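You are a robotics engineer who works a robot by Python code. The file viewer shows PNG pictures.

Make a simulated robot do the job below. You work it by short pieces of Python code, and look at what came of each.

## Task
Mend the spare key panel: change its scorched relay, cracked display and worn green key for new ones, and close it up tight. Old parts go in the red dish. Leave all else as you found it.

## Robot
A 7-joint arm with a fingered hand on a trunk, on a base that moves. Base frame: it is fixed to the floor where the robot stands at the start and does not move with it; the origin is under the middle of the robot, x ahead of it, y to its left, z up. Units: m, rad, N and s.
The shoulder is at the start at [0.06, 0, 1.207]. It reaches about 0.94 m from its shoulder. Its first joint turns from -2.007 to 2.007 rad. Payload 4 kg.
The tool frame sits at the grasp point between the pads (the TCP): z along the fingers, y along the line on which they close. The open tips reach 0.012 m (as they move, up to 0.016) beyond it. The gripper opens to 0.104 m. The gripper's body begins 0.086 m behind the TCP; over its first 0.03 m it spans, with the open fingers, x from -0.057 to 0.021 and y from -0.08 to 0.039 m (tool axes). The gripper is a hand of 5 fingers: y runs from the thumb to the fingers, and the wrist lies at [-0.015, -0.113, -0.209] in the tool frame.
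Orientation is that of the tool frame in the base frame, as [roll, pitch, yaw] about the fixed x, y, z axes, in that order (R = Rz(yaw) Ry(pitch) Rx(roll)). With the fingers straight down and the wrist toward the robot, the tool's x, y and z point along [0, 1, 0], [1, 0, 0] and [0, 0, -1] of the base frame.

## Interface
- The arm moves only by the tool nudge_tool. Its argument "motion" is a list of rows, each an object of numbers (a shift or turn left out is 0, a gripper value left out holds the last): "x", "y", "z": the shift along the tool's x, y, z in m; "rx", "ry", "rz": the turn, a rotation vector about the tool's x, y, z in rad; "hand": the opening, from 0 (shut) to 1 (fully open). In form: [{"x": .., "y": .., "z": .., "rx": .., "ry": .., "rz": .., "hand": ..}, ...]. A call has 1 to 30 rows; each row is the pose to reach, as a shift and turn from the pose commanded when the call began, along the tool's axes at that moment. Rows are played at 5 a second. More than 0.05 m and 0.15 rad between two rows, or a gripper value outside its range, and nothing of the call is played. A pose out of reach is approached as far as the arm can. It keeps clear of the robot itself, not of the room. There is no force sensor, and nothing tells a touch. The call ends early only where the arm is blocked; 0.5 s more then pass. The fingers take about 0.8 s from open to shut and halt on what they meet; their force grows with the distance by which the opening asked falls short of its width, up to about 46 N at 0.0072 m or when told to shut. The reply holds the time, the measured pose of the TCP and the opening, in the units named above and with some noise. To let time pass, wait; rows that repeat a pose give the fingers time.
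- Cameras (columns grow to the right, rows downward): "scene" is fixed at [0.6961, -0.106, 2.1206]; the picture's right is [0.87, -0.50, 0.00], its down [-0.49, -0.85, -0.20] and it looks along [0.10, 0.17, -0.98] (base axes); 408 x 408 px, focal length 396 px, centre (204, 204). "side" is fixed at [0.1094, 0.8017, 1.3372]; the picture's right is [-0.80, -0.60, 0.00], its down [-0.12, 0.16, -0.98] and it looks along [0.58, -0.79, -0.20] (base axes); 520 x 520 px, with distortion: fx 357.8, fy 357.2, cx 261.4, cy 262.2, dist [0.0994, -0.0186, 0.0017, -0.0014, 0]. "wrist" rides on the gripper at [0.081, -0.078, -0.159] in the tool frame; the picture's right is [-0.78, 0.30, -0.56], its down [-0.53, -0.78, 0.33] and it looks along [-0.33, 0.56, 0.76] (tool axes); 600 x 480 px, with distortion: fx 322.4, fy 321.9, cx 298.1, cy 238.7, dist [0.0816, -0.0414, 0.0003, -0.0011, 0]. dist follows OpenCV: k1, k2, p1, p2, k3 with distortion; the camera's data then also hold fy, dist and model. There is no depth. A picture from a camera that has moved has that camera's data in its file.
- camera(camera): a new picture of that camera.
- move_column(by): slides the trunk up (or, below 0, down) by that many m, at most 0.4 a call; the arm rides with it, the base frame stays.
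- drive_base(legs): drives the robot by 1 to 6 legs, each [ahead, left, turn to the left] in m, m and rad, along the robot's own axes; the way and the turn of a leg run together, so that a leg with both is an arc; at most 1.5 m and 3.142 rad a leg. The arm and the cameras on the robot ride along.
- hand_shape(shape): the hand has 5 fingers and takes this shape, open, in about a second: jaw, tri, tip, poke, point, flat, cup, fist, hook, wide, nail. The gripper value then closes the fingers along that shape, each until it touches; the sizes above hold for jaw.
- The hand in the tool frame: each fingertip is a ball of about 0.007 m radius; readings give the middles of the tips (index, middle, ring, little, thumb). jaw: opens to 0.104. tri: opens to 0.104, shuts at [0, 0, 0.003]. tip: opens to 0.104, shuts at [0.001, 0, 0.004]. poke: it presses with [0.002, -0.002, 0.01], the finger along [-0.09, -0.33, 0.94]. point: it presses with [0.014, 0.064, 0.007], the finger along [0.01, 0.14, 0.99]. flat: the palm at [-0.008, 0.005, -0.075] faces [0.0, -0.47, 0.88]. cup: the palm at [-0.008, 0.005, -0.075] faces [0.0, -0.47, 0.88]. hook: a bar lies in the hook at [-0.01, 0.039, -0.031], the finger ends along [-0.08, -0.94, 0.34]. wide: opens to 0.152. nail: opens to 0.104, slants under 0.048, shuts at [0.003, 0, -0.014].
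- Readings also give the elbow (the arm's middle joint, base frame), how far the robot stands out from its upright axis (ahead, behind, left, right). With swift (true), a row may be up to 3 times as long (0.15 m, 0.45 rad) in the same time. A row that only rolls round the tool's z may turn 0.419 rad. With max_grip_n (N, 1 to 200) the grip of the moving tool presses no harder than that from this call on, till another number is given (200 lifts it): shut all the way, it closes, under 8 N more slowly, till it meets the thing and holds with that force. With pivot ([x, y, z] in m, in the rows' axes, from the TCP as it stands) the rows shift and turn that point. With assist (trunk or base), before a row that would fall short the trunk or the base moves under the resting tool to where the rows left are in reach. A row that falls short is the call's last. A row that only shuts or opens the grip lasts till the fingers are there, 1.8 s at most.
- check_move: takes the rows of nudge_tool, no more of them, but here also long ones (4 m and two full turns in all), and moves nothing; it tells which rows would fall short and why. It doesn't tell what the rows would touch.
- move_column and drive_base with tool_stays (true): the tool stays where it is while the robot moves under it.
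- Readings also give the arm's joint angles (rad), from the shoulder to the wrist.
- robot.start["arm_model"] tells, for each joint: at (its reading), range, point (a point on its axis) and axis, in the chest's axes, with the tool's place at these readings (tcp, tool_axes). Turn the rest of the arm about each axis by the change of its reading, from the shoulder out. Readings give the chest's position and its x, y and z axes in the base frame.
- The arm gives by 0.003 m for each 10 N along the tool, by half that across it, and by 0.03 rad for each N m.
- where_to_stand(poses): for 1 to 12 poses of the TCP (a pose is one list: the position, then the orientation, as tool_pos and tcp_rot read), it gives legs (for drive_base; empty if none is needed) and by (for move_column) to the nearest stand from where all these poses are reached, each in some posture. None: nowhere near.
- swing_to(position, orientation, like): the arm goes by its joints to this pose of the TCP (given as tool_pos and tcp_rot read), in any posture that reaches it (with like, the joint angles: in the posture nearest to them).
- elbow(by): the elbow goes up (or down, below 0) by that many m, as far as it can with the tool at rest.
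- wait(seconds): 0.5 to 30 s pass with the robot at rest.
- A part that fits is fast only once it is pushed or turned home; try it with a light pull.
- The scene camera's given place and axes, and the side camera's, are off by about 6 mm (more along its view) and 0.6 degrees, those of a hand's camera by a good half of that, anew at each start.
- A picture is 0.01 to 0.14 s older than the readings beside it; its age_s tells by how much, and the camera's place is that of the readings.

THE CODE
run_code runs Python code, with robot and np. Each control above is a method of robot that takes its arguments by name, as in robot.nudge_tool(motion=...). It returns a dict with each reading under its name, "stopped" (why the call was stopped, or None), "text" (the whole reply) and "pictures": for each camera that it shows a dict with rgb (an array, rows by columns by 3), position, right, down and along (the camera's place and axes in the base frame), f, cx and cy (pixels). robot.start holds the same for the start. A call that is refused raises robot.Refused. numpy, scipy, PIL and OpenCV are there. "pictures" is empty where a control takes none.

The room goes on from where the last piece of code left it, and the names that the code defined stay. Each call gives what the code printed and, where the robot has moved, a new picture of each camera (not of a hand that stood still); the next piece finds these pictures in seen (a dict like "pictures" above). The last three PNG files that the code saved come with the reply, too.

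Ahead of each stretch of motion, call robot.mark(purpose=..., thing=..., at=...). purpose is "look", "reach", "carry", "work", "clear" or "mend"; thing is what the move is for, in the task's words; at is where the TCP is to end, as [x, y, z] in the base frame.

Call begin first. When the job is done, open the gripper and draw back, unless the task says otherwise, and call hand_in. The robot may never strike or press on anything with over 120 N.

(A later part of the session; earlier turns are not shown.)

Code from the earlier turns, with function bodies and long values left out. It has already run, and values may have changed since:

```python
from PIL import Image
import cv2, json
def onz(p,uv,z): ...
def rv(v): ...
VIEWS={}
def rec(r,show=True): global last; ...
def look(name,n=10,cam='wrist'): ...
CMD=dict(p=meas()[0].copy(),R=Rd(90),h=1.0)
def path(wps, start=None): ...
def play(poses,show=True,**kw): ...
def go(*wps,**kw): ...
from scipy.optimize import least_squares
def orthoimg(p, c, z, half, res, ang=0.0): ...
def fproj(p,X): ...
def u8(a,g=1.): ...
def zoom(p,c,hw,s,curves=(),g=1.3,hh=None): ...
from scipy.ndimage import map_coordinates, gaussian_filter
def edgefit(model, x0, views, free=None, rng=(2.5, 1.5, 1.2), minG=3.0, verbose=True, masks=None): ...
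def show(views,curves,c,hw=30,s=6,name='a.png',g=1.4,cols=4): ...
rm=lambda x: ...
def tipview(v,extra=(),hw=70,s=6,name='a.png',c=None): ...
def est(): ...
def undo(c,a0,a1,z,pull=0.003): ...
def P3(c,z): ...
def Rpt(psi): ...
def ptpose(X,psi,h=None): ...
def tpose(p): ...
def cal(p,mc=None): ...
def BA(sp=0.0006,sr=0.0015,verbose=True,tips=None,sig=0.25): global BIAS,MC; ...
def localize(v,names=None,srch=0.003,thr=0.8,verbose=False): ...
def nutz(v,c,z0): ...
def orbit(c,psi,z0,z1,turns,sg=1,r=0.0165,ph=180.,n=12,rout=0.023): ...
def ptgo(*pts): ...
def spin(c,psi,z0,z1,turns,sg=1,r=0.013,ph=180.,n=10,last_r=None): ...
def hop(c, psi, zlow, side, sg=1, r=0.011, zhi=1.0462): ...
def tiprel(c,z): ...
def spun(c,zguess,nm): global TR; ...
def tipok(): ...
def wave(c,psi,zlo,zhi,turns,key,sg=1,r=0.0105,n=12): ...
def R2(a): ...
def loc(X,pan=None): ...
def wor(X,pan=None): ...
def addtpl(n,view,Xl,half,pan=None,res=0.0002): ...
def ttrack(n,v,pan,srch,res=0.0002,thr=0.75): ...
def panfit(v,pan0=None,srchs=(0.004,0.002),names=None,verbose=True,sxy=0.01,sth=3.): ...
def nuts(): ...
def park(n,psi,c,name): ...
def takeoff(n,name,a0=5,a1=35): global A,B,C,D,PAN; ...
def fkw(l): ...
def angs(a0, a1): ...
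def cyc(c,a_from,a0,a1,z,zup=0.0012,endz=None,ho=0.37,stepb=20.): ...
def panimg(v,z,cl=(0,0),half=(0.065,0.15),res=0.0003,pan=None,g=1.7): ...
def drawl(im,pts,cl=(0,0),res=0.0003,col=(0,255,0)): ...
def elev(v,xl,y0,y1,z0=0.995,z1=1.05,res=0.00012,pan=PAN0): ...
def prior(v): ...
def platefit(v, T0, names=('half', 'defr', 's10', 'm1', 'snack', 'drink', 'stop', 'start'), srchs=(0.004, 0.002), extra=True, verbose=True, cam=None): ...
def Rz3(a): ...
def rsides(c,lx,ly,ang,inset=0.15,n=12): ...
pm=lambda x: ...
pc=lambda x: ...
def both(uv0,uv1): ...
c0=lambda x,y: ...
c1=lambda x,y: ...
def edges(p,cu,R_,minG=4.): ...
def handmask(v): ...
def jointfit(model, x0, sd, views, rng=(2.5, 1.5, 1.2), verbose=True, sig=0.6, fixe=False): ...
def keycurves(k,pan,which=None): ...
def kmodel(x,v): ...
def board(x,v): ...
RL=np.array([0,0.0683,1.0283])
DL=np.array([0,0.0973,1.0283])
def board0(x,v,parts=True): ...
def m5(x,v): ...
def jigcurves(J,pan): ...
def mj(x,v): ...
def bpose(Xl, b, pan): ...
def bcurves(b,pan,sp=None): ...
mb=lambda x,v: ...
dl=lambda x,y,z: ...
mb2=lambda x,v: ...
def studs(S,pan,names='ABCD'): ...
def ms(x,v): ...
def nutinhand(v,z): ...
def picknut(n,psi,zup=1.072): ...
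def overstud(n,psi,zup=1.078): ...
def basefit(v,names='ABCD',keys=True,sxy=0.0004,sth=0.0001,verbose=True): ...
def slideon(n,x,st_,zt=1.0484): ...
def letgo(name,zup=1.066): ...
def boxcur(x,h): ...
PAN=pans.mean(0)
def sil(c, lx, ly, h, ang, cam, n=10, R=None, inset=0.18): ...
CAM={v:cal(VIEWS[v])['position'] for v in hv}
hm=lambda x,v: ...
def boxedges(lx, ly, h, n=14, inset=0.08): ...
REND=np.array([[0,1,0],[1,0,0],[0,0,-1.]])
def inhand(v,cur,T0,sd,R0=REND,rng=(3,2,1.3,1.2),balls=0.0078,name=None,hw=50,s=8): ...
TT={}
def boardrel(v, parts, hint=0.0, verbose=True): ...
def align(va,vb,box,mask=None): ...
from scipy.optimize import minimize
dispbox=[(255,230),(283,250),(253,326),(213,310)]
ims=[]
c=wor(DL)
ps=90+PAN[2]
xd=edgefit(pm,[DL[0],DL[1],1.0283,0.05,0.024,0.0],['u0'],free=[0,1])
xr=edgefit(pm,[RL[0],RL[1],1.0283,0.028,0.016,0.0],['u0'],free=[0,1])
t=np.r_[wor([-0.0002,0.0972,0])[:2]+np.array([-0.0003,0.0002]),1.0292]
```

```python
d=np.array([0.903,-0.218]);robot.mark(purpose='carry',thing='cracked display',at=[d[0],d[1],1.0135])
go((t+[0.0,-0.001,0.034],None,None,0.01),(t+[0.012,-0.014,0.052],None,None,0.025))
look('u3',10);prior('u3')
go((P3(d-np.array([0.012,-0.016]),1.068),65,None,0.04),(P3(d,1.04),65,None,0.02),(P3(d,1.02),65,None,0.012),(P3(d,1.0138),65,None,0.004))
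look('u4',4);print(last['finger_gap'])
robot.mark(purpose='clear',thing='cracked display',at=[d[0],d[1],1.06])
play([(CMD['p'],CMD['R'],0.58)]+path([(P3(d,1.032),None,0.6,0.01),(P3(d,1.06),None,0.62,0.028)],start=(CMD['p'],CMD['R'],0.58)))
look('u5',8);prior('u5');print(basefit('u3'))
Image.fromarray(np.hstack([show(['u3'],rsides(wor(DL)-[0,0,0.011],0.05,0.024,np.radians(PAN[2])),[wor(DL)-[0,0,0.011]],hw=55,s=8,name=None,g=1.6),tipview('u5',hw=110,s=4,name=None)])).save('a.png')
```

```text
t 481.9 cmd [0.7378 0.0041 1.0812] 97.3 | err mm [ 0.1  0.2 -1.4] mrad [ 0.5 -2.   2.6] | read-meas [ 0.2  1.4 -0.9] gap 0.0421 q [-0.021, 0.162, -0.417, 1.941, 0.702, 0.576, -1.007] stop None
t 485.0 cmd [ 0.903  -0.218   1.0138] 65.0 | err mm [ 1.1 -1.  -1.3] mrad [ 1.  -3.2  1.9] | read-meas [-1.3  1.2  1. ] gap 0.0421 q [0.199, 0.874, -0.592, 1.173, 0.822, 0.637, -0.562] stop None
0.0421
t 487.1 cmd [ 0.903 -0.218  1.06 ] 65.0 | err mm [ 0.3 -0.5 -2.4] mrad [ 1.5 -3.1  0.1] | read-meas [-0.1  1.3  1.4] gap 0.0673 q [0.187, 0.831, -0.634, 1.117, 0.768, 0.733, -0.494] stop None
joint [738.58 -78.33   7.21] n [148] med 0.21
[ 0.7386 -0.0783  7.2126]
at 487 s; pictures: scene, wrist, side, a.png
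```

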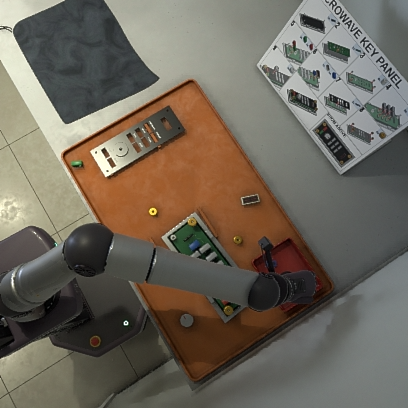

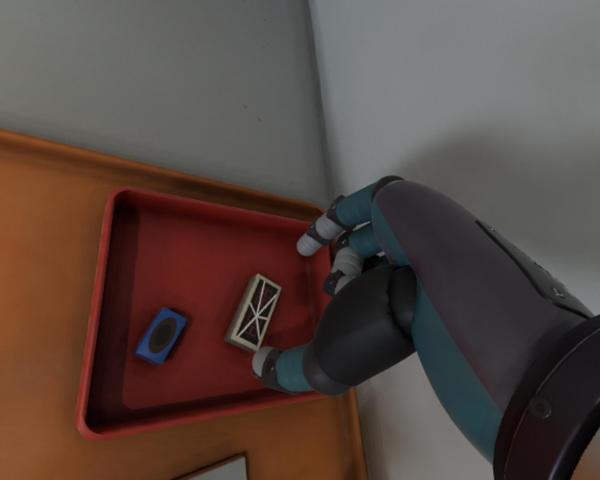

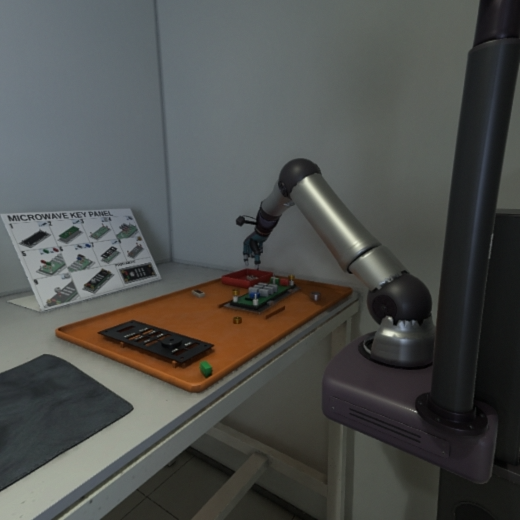

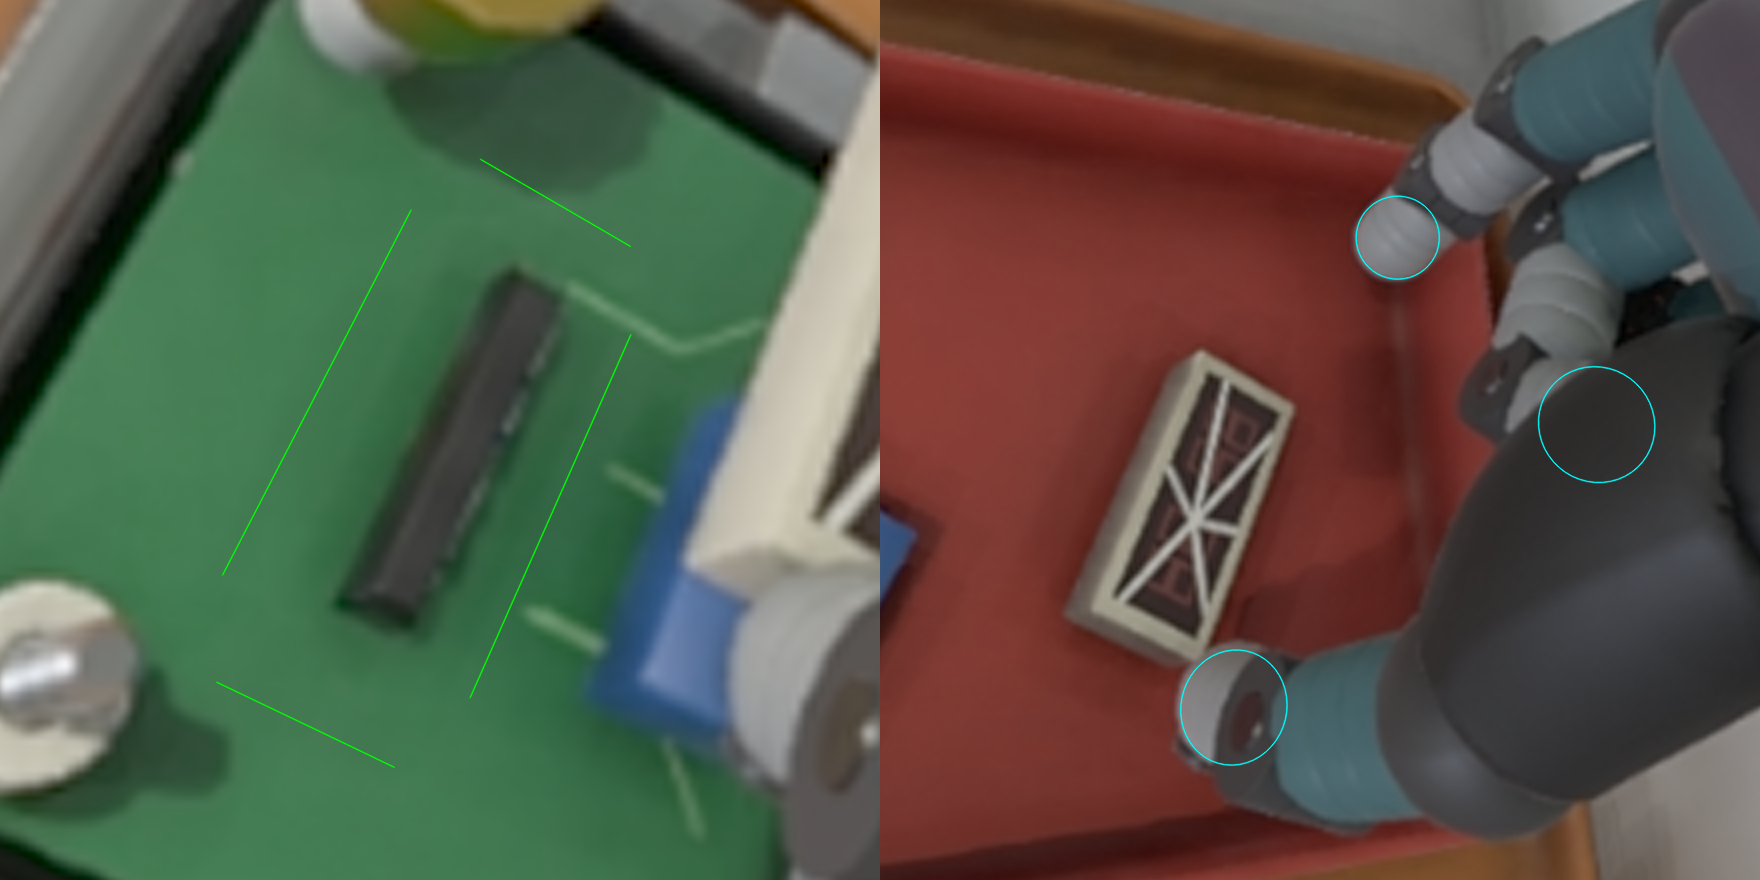

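```python
X=onz(cal(VIEWS['u0']),(350,139),1.0075);print(X)
vs=['u0','u3','s4','s7','parkD']
for v in vs: print(v,fproj(cal(VIEWS[v]),X))
xd=edgefit(rm,[*X[:2],1.0075,0.05,0.024,np.radians(-19)],['u0','u3','s4','s7'],free=[0,1,2,5],rng=(5,2.5,1.2));print(np.degrees(xd[5]))
ims=[orthoimg(cal(VIEWS[v]),xd[:2],xd[2],(0.032,0.018),0.0001,xd[5]) for v in ['s7','parkD','u0']]
ims+=[orthoimg(cal(VIEWS[v]),wor(DL)[:2],1.0283,(0.032,0.018),0.0001,np.radians(PAN[2])) for v in ['s0','u0','s13']]
Image.fromarray(u8(np.vstack([np.hstack(ims[:3]),np.hstack(ims[3:])]),1.6)).save('a.png')
```

```text
[0.9308 0.0241 1.0075]
u0 [[350. 139.]]
u3 [[313.631  156.1338]]
s4 [[296.5863 142.4983]]
s7 [[30.7632 19.56  ]]
parkD [[ 85.7988 211.6419]]
fit [ 0.9385  0.0236  1.0017  0.05    0.024  -0.3269] n 133 med 0.43
-18.728738685793108
at 487 s; pictures: a.png
```

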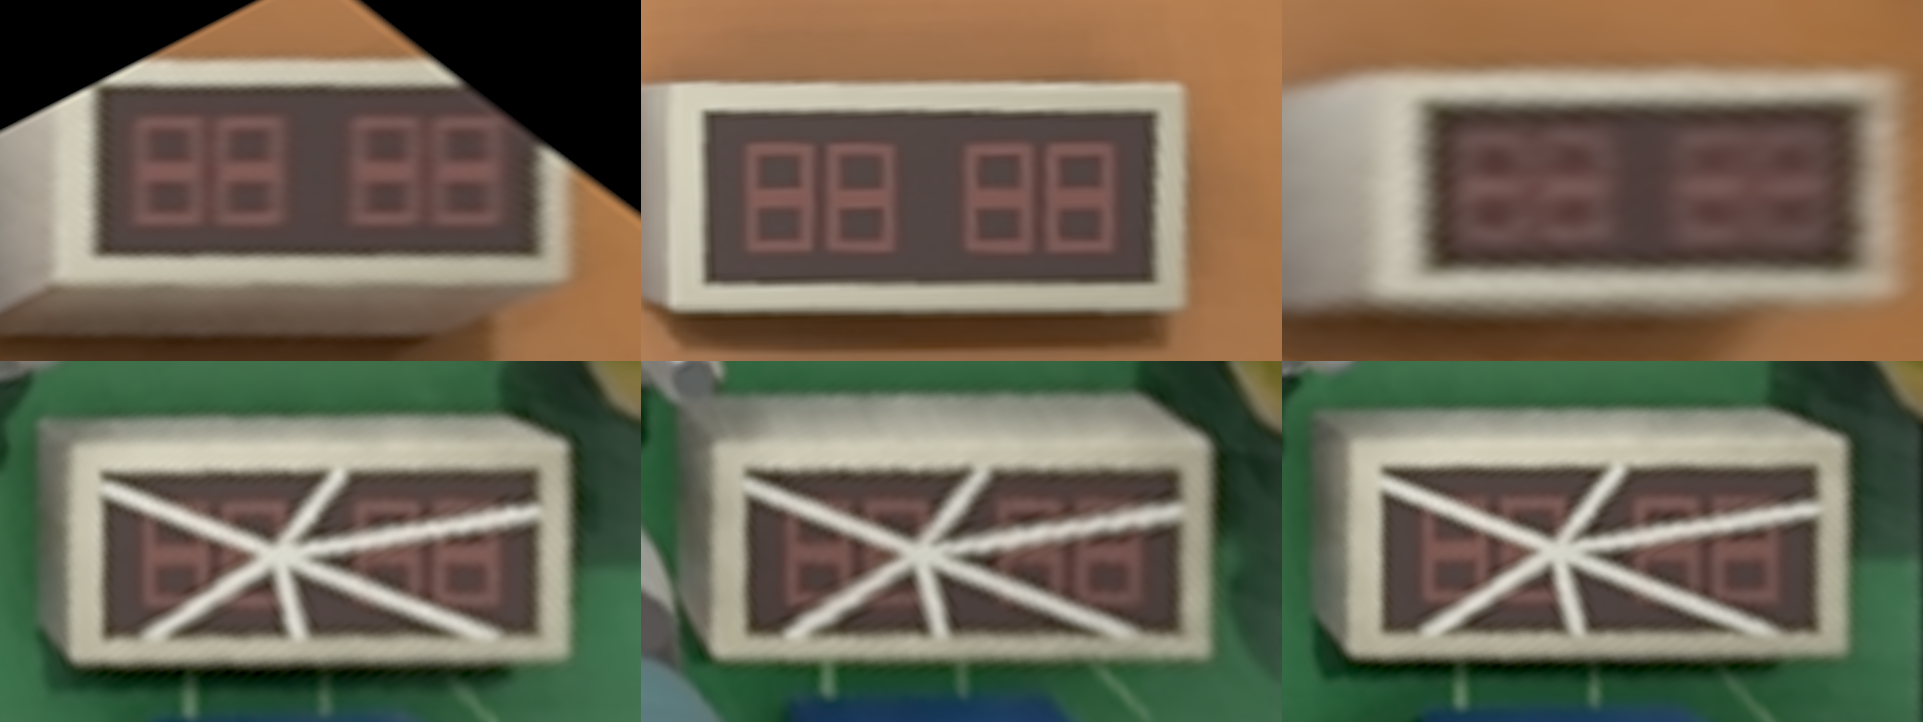

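```python
xw=edgefit(rm,[0.931,0.0245,1.0075,0.0433,0.0165,np.radians(-18.9)],['u0','u3','s4','s7','parkD'],rng=(3,2,1.2));print(np.degrees(xw[5]))
xo=edgefit(pm,[0,0.0963,1.0283,0.0433,0.0165,0],['s0','u0','s4','s8','s11','s13'],rng=(2,1.5,1.2))
CAM['u3']=cal(VIEWS['u3'])['position']
H2=jointfit(hm,[0,0.0965,0.030,0.0058,0.0044],[0.002,0.002,0.003,0.0003,0.0003],['u3'],fixe=True,rng=(2.5,1.5,1.2))
Image.fromarray(np.hstack([show(['u3'],hm(H2,'u3'),[wor([0,0.0965,1.02])],hw=35,s=8,name=None,g=2),show(['parkD'],rm(xw),[xw[:3]],hw=56,s=5,name=None),show(['u0'],pm(xo),[wor(DL)],hw=56,s=5,name=None)])).save('a.png')
```

```text
fit [ 0.9327  0.0239  1.0074  0.0438  0.0167 -0.3259] n 230 med 0.18
-18.67247041659426
fit [0.0001 0.0964 1.0284 0.0437 0.0166 0.0002] n 254 med 0.17
joint [-0.13 97.03 31.66  5.63  4.46] n [59] med 0.08
at 487 s; pictures: a.png
```

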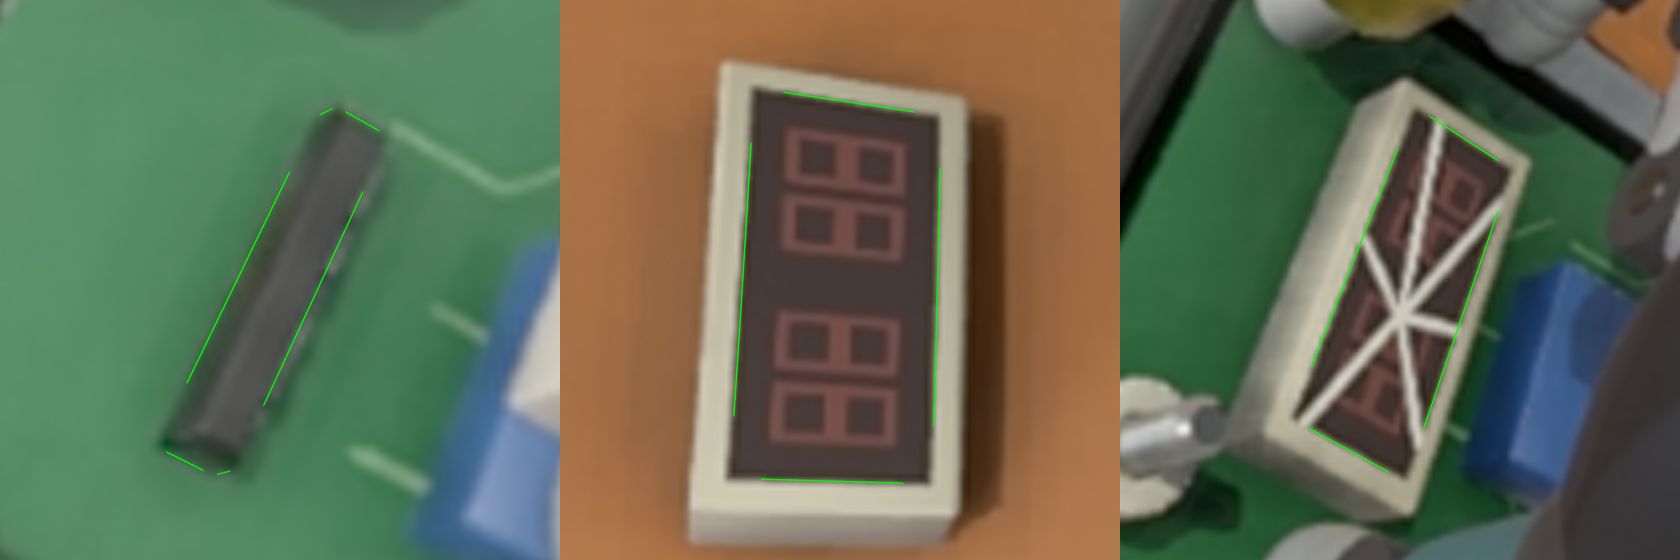

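```python
DL2=np.array([0.0,0.0965,1.0284]);s=xw[:2].copy();psd=90+np.degrees(xw[5])
robot.mark(purpose='reach',thing='new display',at=[s[0],s[1],1.0082])
go((P3(d+np.array([0.003,0.03]),1.066),None,0.62,0.03),(P3(s-np.array([0.002,0.02]),1.05),psd,0.62,0.045),(P3(s,1.03),psd,0.62,0.016))
look('u6',10);prior('u6')
x=edgefit(rm,xw,['u6'],free=[0,1,5],rng=(4,2.5,1.2));e=tpose(VIEWS['u6'])[0]-CMD['p'];print(np.degrees(x[5]),e)
tipview('u6',rm(x),hw=90,s=5,name='a.png');
```

```text
t 489.4 cmd [0.9327 0.0239 1.03  ] 71.3 | err mm [ 0.2 -1.  -0.1] mrad [-3.4 -3.  -4.1] | read-meas [-0.4  1.6  0.2] gap 0.0673 q [-0.34, 0.768, -0.719, 1.372, 0.63, 0.55, -0.178] stop None
fit [ 0.9323  0.0233  1.0074  0.0438  0.0167 -0.3286] n 48 med 0.05
-18.829512510688936 [ 0.0002 -0.0009  0.0003]
at 489 s; pictures: scene, wrist, side, a.png
```

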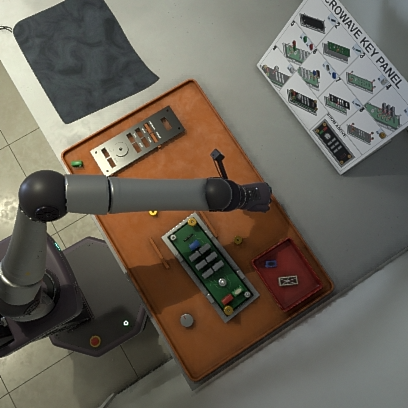

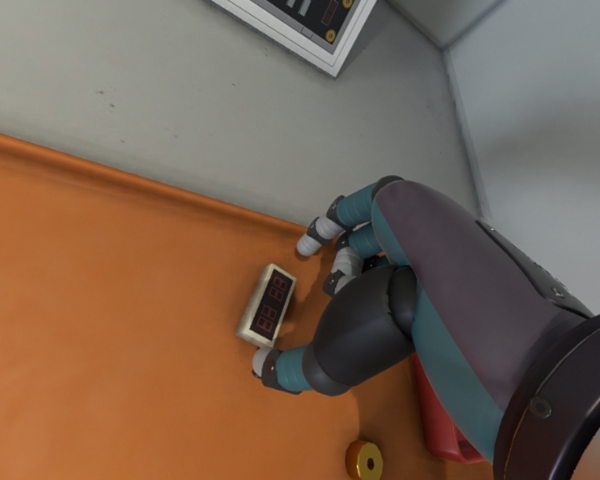

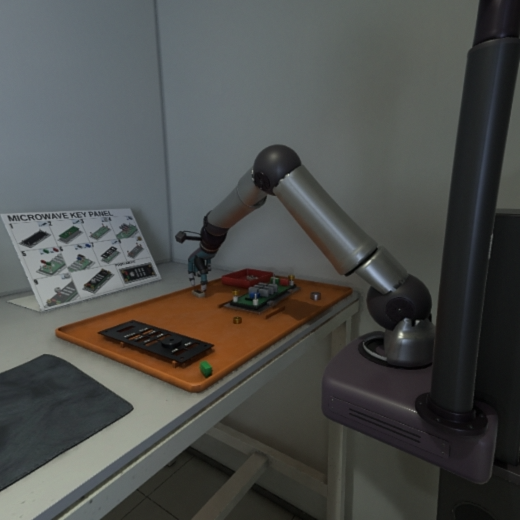

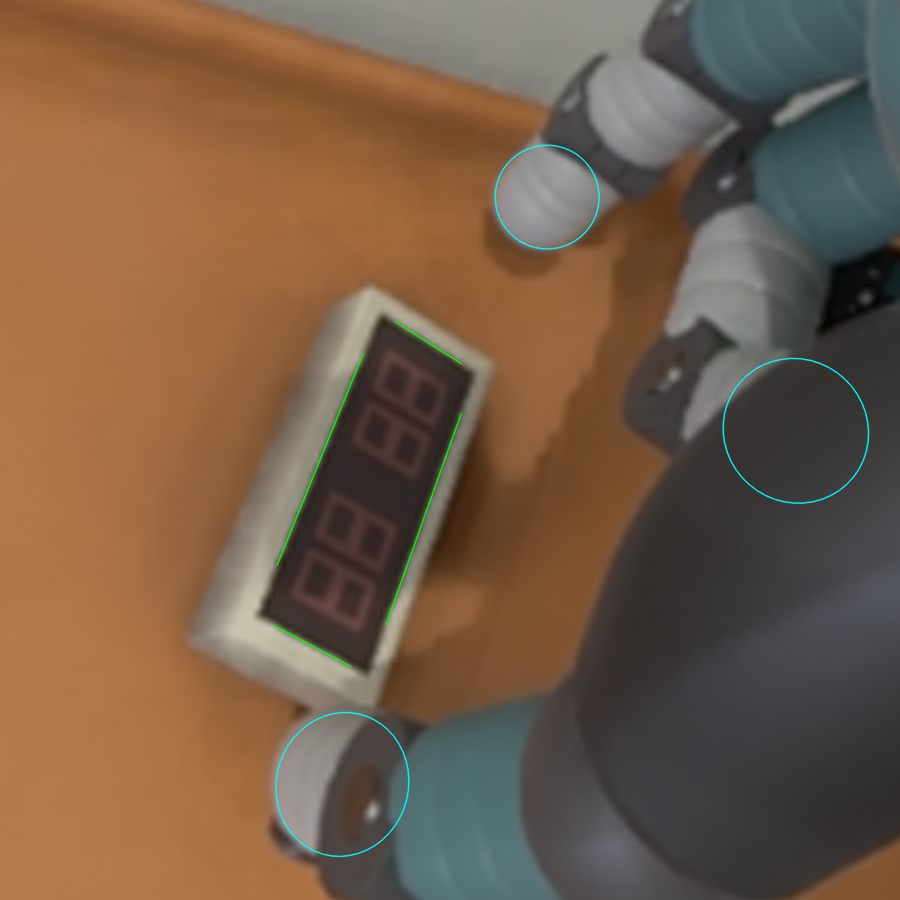

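```python
t=np.array([0.9322,0.0239,1.0083]);psd=71.25
go((t+[0,0,0.008],psd,0.6,0.014),(t,psd,0.58,0.004),(None,None,0.0),max_grip_n=16)
look('u7',8);prior('u7')
assert last['finger_gap']>0.035
c=wor(DL2);ps=90+PAN[2];robot.mark(purpose='carry',thing='new display',at=[c[0],c[1],1.029])
go((t+[0,0,0.016],None,None,0.008),(t+[-0.01,0,0.05],74,None,0.02),(P3([0.80,0.012],1.078),90,None,0.035),(P3(c[:2]+np.array([0.008,-0.003]),1.074),ps,None,0.025),(P3(c[:2]+np.array([0,-0.0005]),1.062),ps,None,0.012),(P3(c,1.046),ps,None,0.008),(None,None,None))
look('u8',12);prior('u8');print(basefit('u8'))
WC=[cu for cu in rsides(np.zeros(3),0.0437,0.0166,0,inset=0.08,n=16)]
E2=boxedges(0.05,0.022,0.011)
ims=[]
for v in['u1','u7','u8']:
    TT[v],im=inhand(v,WC+[E2['by+'],E2['ty-']],[0,-0.001,0.0005,0,0,0],[0.002,0.002,0.001,0.02,0.05,0.05],hw=55,s=5);ims.append(im)
    tp,R=tpose(VIEWS[v]);M=R@rv(TT[v][3:])@REND;print('   local',loc(tp+R@TT[v][:3]),'yaw',np.degrees(np.arctan2(M[1,0],M[0,0])))
Image.fromarray(np.hstack(ims)).save('a.png')
```

```text
t 491.5 cmd [0.9322 0.0239 1.0083] 71.2 | err mm [-0.7  0.3  0. ] mrad [-3.8 -3.2 -1. ] | read-meas [-0.   1.8 -1.6] gap 0.0483 q [-0.337, 0.794, -0.707, 1.395, 0.674, 0.503, -0.211] stop None
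t 496.0 cmd [0.7264 0.0172 1.046 ] 97.3 | err mm [-1.  -0.4 -0.2] mrad [-0.6 -0.  -5.6] | read-meas [1.2 2.6 0.3] gap 0.0427 q [-0.105, 0.182, -0.476, 2.037, 0.833, 0.485, -1.124] stop None
joint [738.43 -78.45   7.21] n [126] med 0.17
[ 0.7384 -0.0785  7.2137]
u1 in hand mm [-0.63 -0.18  0.5 ] deg [ 0.3   2.19 -0.11] n 72 med 0.08
   local [-0.0002  0.0971  1.0287] yaw 7.448636263465097
u7 in hand mm [-0.69 -1.71  0.13] deg [1.82 1.35 0.48] n 74 med 0.18
   local [0.2028 0.0778 1.0077] yaw -19.268759484429594
u8 in hand mm [ 0.44 -0.29 -1.09] deg [ 0.07  2.86 -0.11] n 68 med 0.18
   local [-0.0003  0.097   1.0475] yaw 7.076366638139687
at 496 s; pictures: scene, wrist, side, a.png
```

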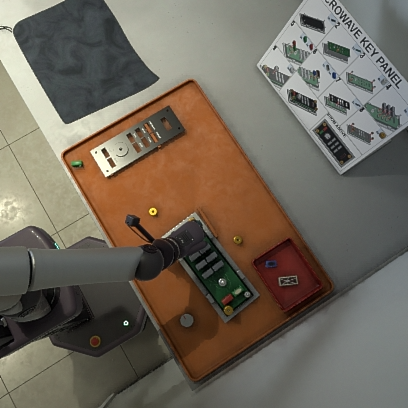

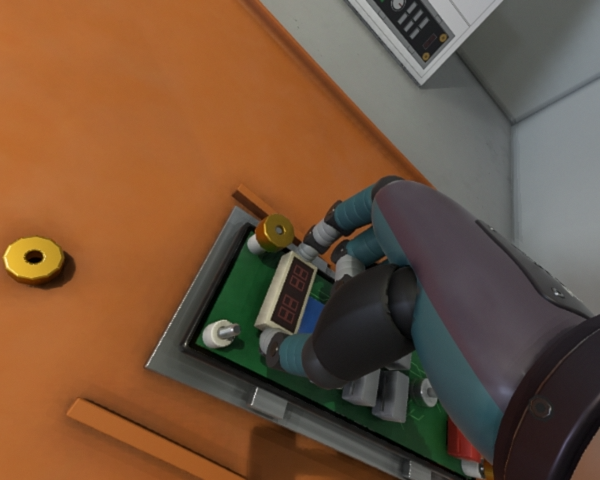

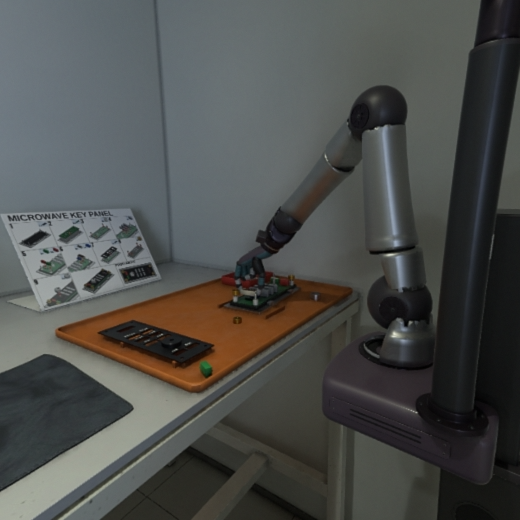

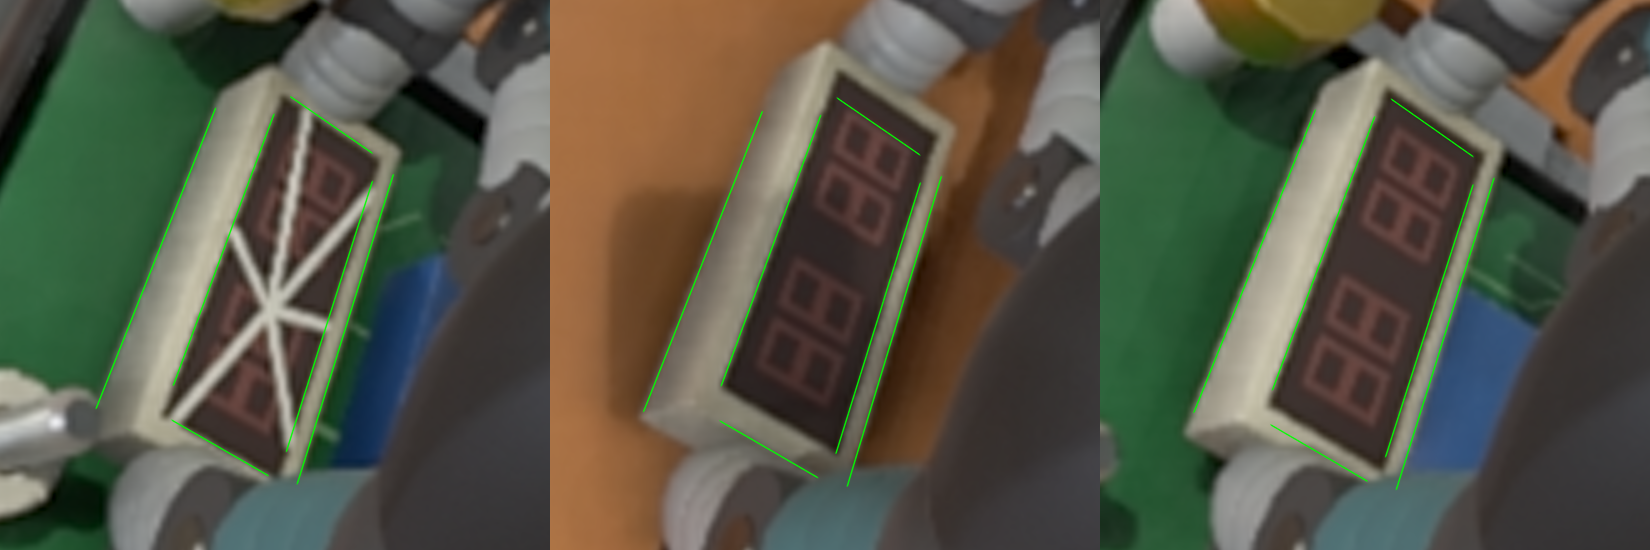

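```python
ims=[]
for v,y0 in(('u1',0),('u7',0.003),('u8',0.0015)):
    TT[v],im=inhand(v,WC+[E2['by+'],E2['ty-']],[0,y0,0.0002,0,0,0],[0.002,0.002,0.0007,0.02,0.05,0.05],hw=55,s=5,rng=(2,1.5,1.2));ims.append(im)
    tp,R=tpose(VIEWS[v]);M=R@rv(TT[v][3:])@REND;print('   local',loc(tp+R@TT[v][:3]),'yaw',np.degrees(np.arctan2(M[1,0],M[0,0])),VIEWS[v]['st']['fingertips'])
Image.fromarray(np.hstack(ims)).save('b.png')
```

```text
u1 in hand mm [-0.55 -0.24  0.33] deg [ 0.39  2.2  -0.05] n 70 med 0.1
   local [-0.0003  0.0972  1.0288] yaw 7.397032870249322 [[-0.0009, 0.0288, 0.0039], [-0.0094, -0.0042, -0.0545], [-0.0254, -0.0069, -0.0622], [-0.0355, -0.0081, -0.0686], [0.0, -0.03, 0.0027]]
u7 in hand mm [-0.52  1.7  -0.21] deg [ 0.21  1.46 -0.21] n 79 med 0.1
   local [0.2059 0.0764 1.008 ] yaw -18.590854691551687 [[0.0003, 0.032, 0.0056], [-0.0091, -0.0047, -0.0467], [-0.0252, -0.0077, -0.0552], [-0.0366, -0.0082, -0.0617], [0.0002, -0.03, 0.0026]]
u8 in hand mm [ 0.19  1.56 -0.57] deg [0.21 2.62 0.  ] n 78 med 0.08
   local [0.0016 0.0967 1.0469] yaw 6.9674703112693805 [[0.0012, 0.0299, 0.0047], [-0.0099, -0.0018, -0.0586], [-0.0249, -0.0046, -0.0649], [-0.0375, -0.0054, -0.0716], [-0.0001, -0.0294, 0.0034]]
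at 496 s; pictures: b.png
```

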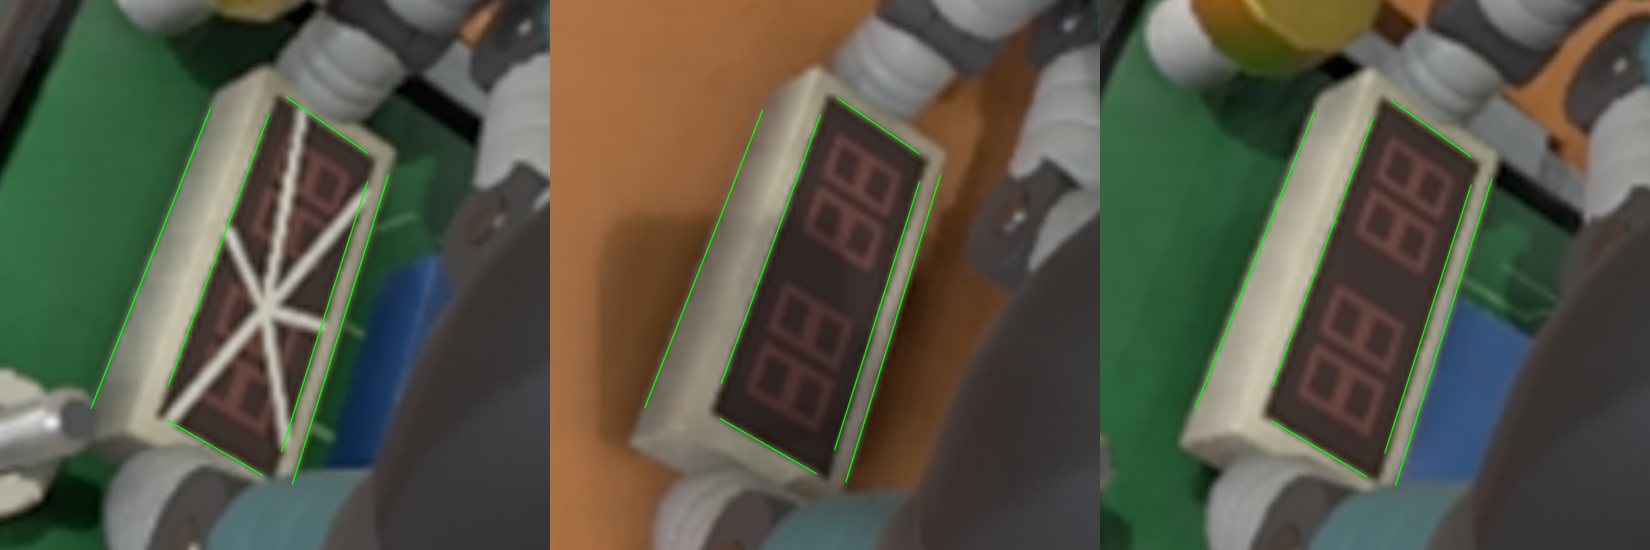

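```python
t=CMD['p']+dl(-0.0017,0.0,0);robot.mark(purpose='work',thing='new display',at=[t[0],t[1],1.026])
go((P3(t,1.037),ps+0.2,None,0.005),(P3(t,1.0265),None,None,0.0022),(None,None,None))
def dispcheck(v):
    prior(v);print('dz',est()-CMD['p'],basefit(v,verbose=False))
    T,im=inhand(v,WC+[E2['by+'],E2['ty-']],TT['u8'],[0.002,0.002,0.001,0.02,0.05,0.05],hw=55,s=5,rng=(2.5,1.5,1.2));tp,R=tpose(VIEWS[v]);print(loc(tp+R@T[:3]));return im
look('u9',10);im=dispcheck('u9')
Image.fromarray(np.hstack([tipview(v,hw=90,s=4,name=None) for v in ['u1','u9']])).save('a.png')
```

```text
t 497.8 cmd [0.7247 0.017  1.0265] 97.5 | err mm [-0.4  0.1  2.5] mrad [-1.1 -1.4  1. ] | read-meas [-0.1  0.2  0.3] gap 0.0427 q [-0.063, 0.213, -0.44, 2.059, 0.934, 0.461, -1.239] stop None
dz [-0.0003 -0.0006  0.0029] [ 0.7383 -0.0786  7.2912]
u9 in hand mm [ 0.27  1.49 -1.83] deg [0.24 2.21 0.07] n 78 med 0.07
[-0.0003  0.0963  1.0318]
at 498 s; pictures: scene, wrist, side, a.png
```

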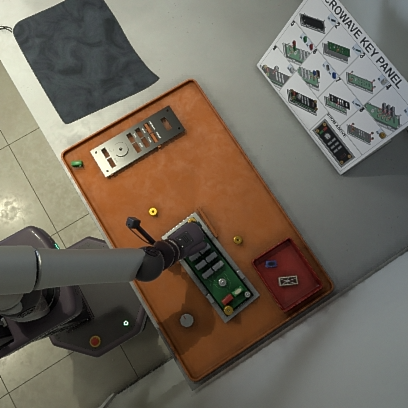

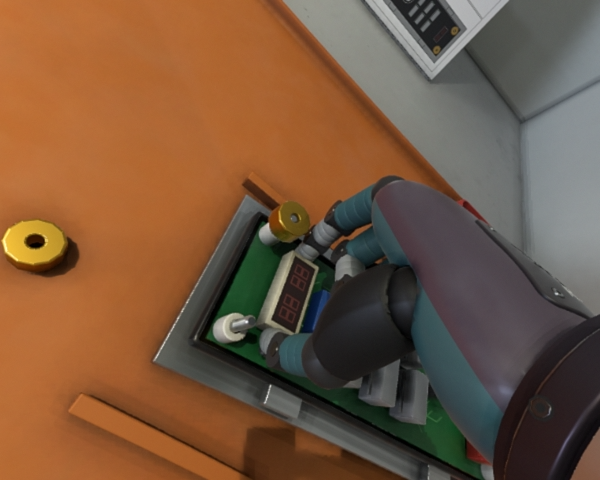

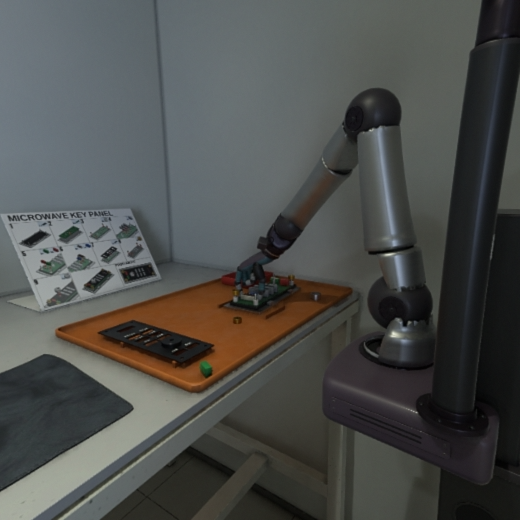

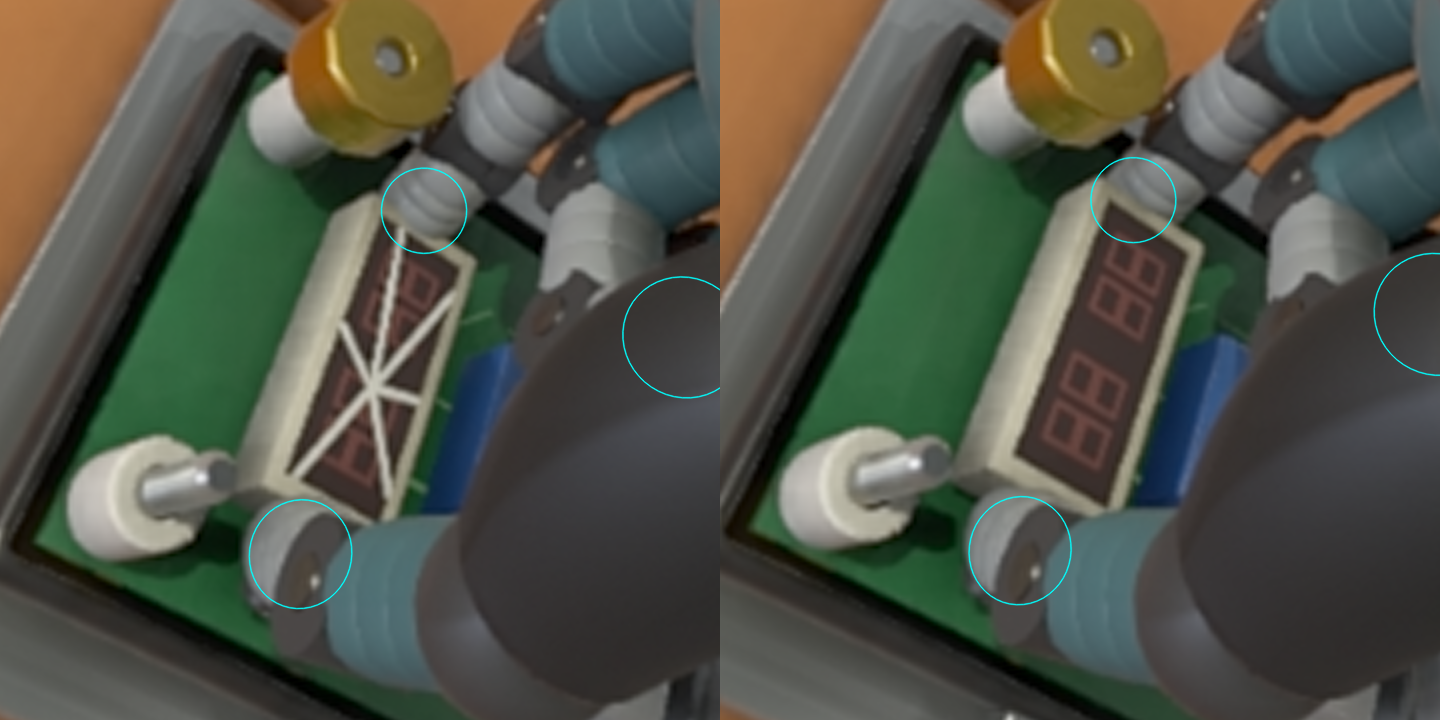

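```python
print(last['fingertips'])
t2=t+dl(0.0012,0,0)
play([(P3(t,1.029),CMD['R'],0.54),(P3(t2,1.033),CMD['R'],0.54),(P3(t2,1.033),CMD['R'],0.0)],max_grip_n=24)
look('u10',8);dispcheck('u10')
go((P3(t2,1.0225),None,None,0.0022),(None,None,None))
look('u11',10);im=dispcheck('u11');print(last['fingertips'])
Image.fromarray(np.hstack([tipview(v,hw=90,s=4,name=None) for v in ['u1','u11']])).save('a.png')
```

```text
[[0.0012, 0.0299, 0.0047], [-0.0099, -0.0018, -0.0586], [-0.0249, -0.0046, -0.0649], [-0.0375, -0.0054, -0.0716], [-0.0001, -0.0294, 0.0034]]
t 499.6 cmd [0.7259 0.0171 1.033 ] 97.5 | err mm [-0.9 -0.8  0.4] mrad [-2.8  1.   0.2] | read-meas [ 1.5  1.  -0.2] gap 0.0422 q [-0.07, 0.208, -0.447, 2.053, 0.911, 0.468, -1.215] stop None
dz [ 0.0001 -0.0011  0.0006] [ 0.7387 -0.0787  7.2433]
u10 in hand mm [1.32 0.29 0.  ] deg [0.72 2.02 0.39] n 79 med 0.11
[-0.0004  0.0969  1.033 ]
t 501.0 cmd [0.7259 0.0171 1.0225] 97.5 | err mm [-0.7 -0.9  5.1] mrad [-3.3 -4.8 -0.6] | read-meas [ 1.   2.1 -0.9] gap 0.0414 q [-0.056, 0.222, -0.433, 2.058, 0.949, 0.456, -1.251] stop None
dz [ 0.     -0.0006  0.0049] [ 0.7384 -0.0785  7.255 ]
u11 in hand mm [ 0.86  0.25 -0.74] deg [ 0.23  2.23 -0.64] n 77 med 0.16
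[-0.0002  0.0967  1.0284]
[[0.0013, 0.0299, 0.0046], [-0.0088, -0.0015, -0.0595], [-0.0247, -0.0049, -0.065], [-0.037, -0.0064, -0.0707], [-0.0005, -0.0292, 0.0022]]
at 501 s; pictures: scene, wrist, side, a.png
```

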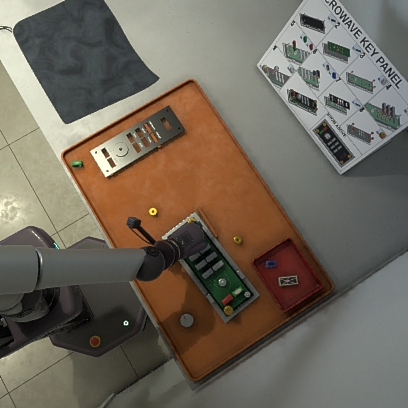

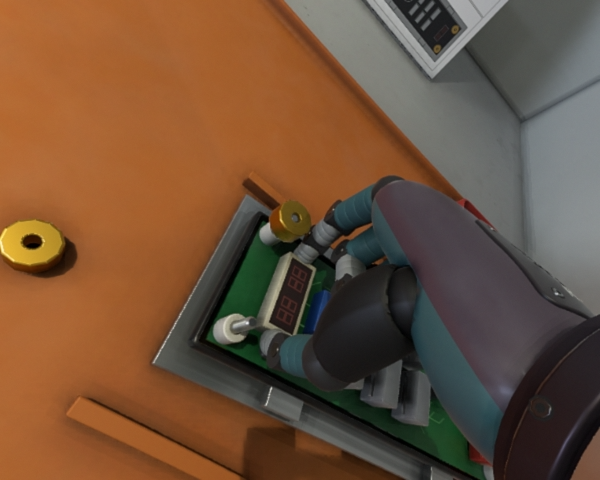

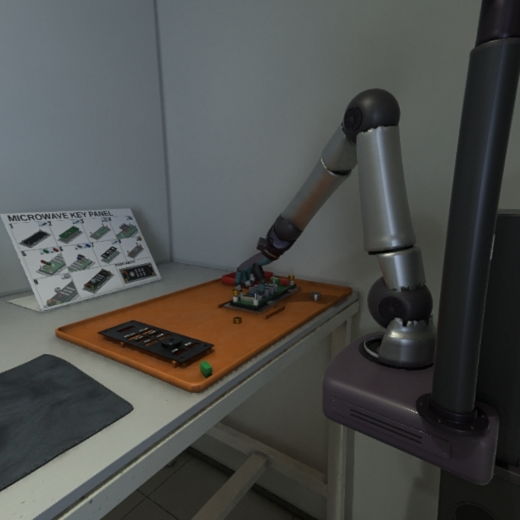

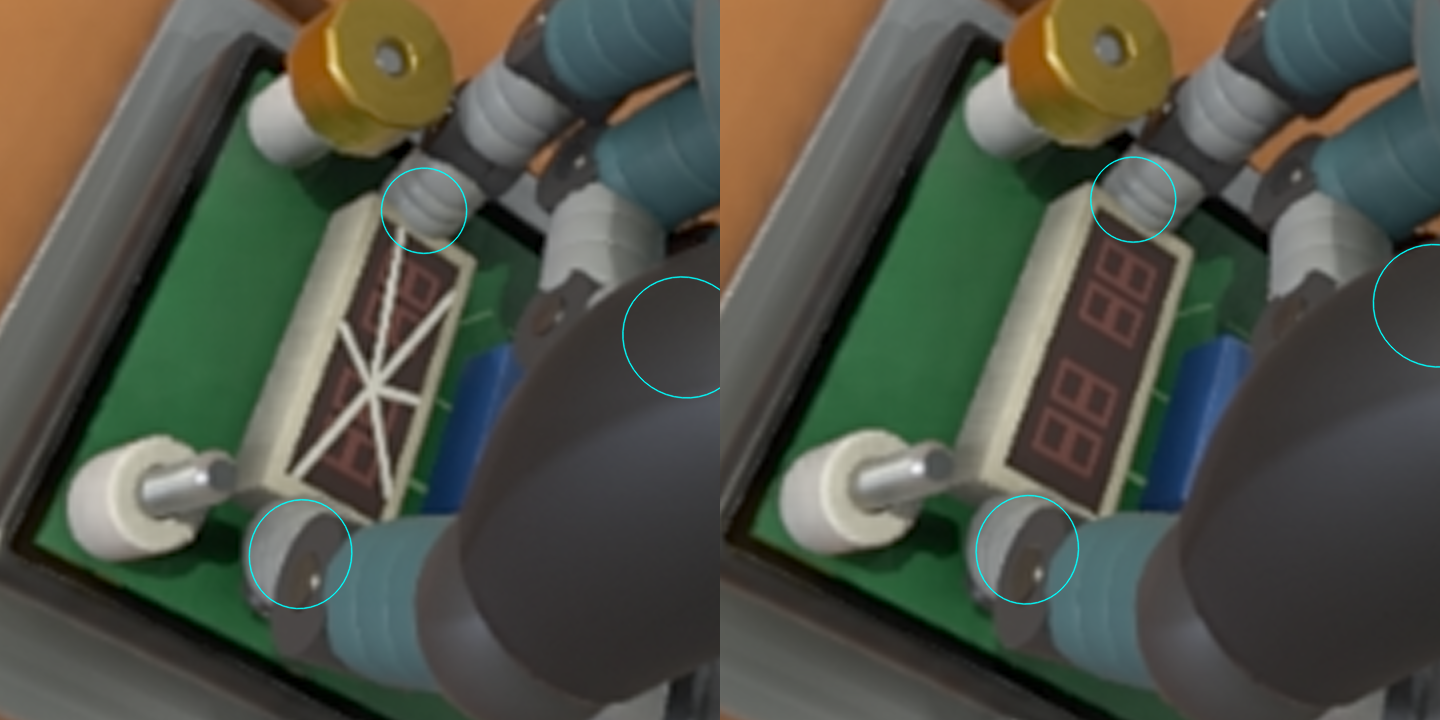

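```python
go((P3(t2,1.0335),None,None,0.0037),(None,None,None))
look('u12',10);prior('u12');print('dz',est()-CMD['p'])
rcur=rsides(RL,0.028,0.016,0)[0:0]+[boxedges(0.028,0.016,0.011)['ty+']+RL,boxedges(0.028,0.016,0.011)['tx+']+RL]
for v,hint in(('u1',0),('u11',0),('u12',0.018)):
    x,m=boardrel(v,rcur,hint);b=x[:6];pan=np.r_[x[6:8],x[8]*1e3]
    T,_=inhand(v,WC+[E2['by+'],E2['ty-']],TT['u1'] if v=='u1' else [0.0008,0.0002,-0.0003,0,0.04,0],[0.002,0.002,0.001,0.02,0.05,0.05],rng=(2,1.5,1.2));tp,R=tpose(VIEWS[v])
    print('  seat',loc(bpose(DL2,b,pan)),'display',loc(tp+R@T[:3]),'diff mm',np.round((loc(tp+R@T[:3])-loc(bpose(DL2,b,pan)))*1e3,2))
Image.fromarray(np.hstack([tipview(v,hw=90,s=4,name=None) for v in ['u11','u12']])).save('a.png')
```

```text
t 502.0 cmd [0.7259 0.0171 1.0335] 97.5 | err mm [-0.2  0.  -1.6] mrad [-3.7 -0.5 -0.8] | read-meas [0.7 1.7 0.4] gap 0.0411 q [-0.068, 0.208, -0.443, 2.053, 0.908, 0.466, -1.21] stop None
dz [ 0.0004  0.0001 -0.0011]
joint [ -0.28   0.19  -0.07   3.26  -5.6   -1.73 738.56 -78.48   7.25] n [123] med 0.18
u1 in hand mm [-0.61 -0.22  0.43] deg [ 0.44  2.29 -0.04] n 72 med 0.08
  seat [0.0001 0.0967 1.029 ] display [-0.0003  0.0969  1.0289] diff mm [-0.34  0.13 -0.13]
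joint [ -0.25   0.24   0.13   1.99  -7.53  -0.22 738.53 -78.54   7.26] n [123] med 0.17
u11 in hand mm [ 0.87  0.27 -0.72] deg [ 0.18  2.27 -0.67] n 77 med 0.15
  seat [-0.0003  0.0967  1.029 ] display [-0.0001  0.0967  1.0285] diff mm [ 0.23 -0.01 -0.49]
joint [ -0.21   0.27   0.17  18.26  -8.83  -0.5  738.57 -78.41   7.25] n [132] med 0.18
u12 in hand mm [ 1.04 -0.31 -0.2 ] deg [ 0.53  3.35 -0.33] n 71 med 0.08
  seat [-0.0002  0.0967  1.0325] display [-0.0005  0.097   1.033 ] diff mm [-0.35  0.37  0.46]
at 502 s; pictures: scene, wrist, side, a.png
```

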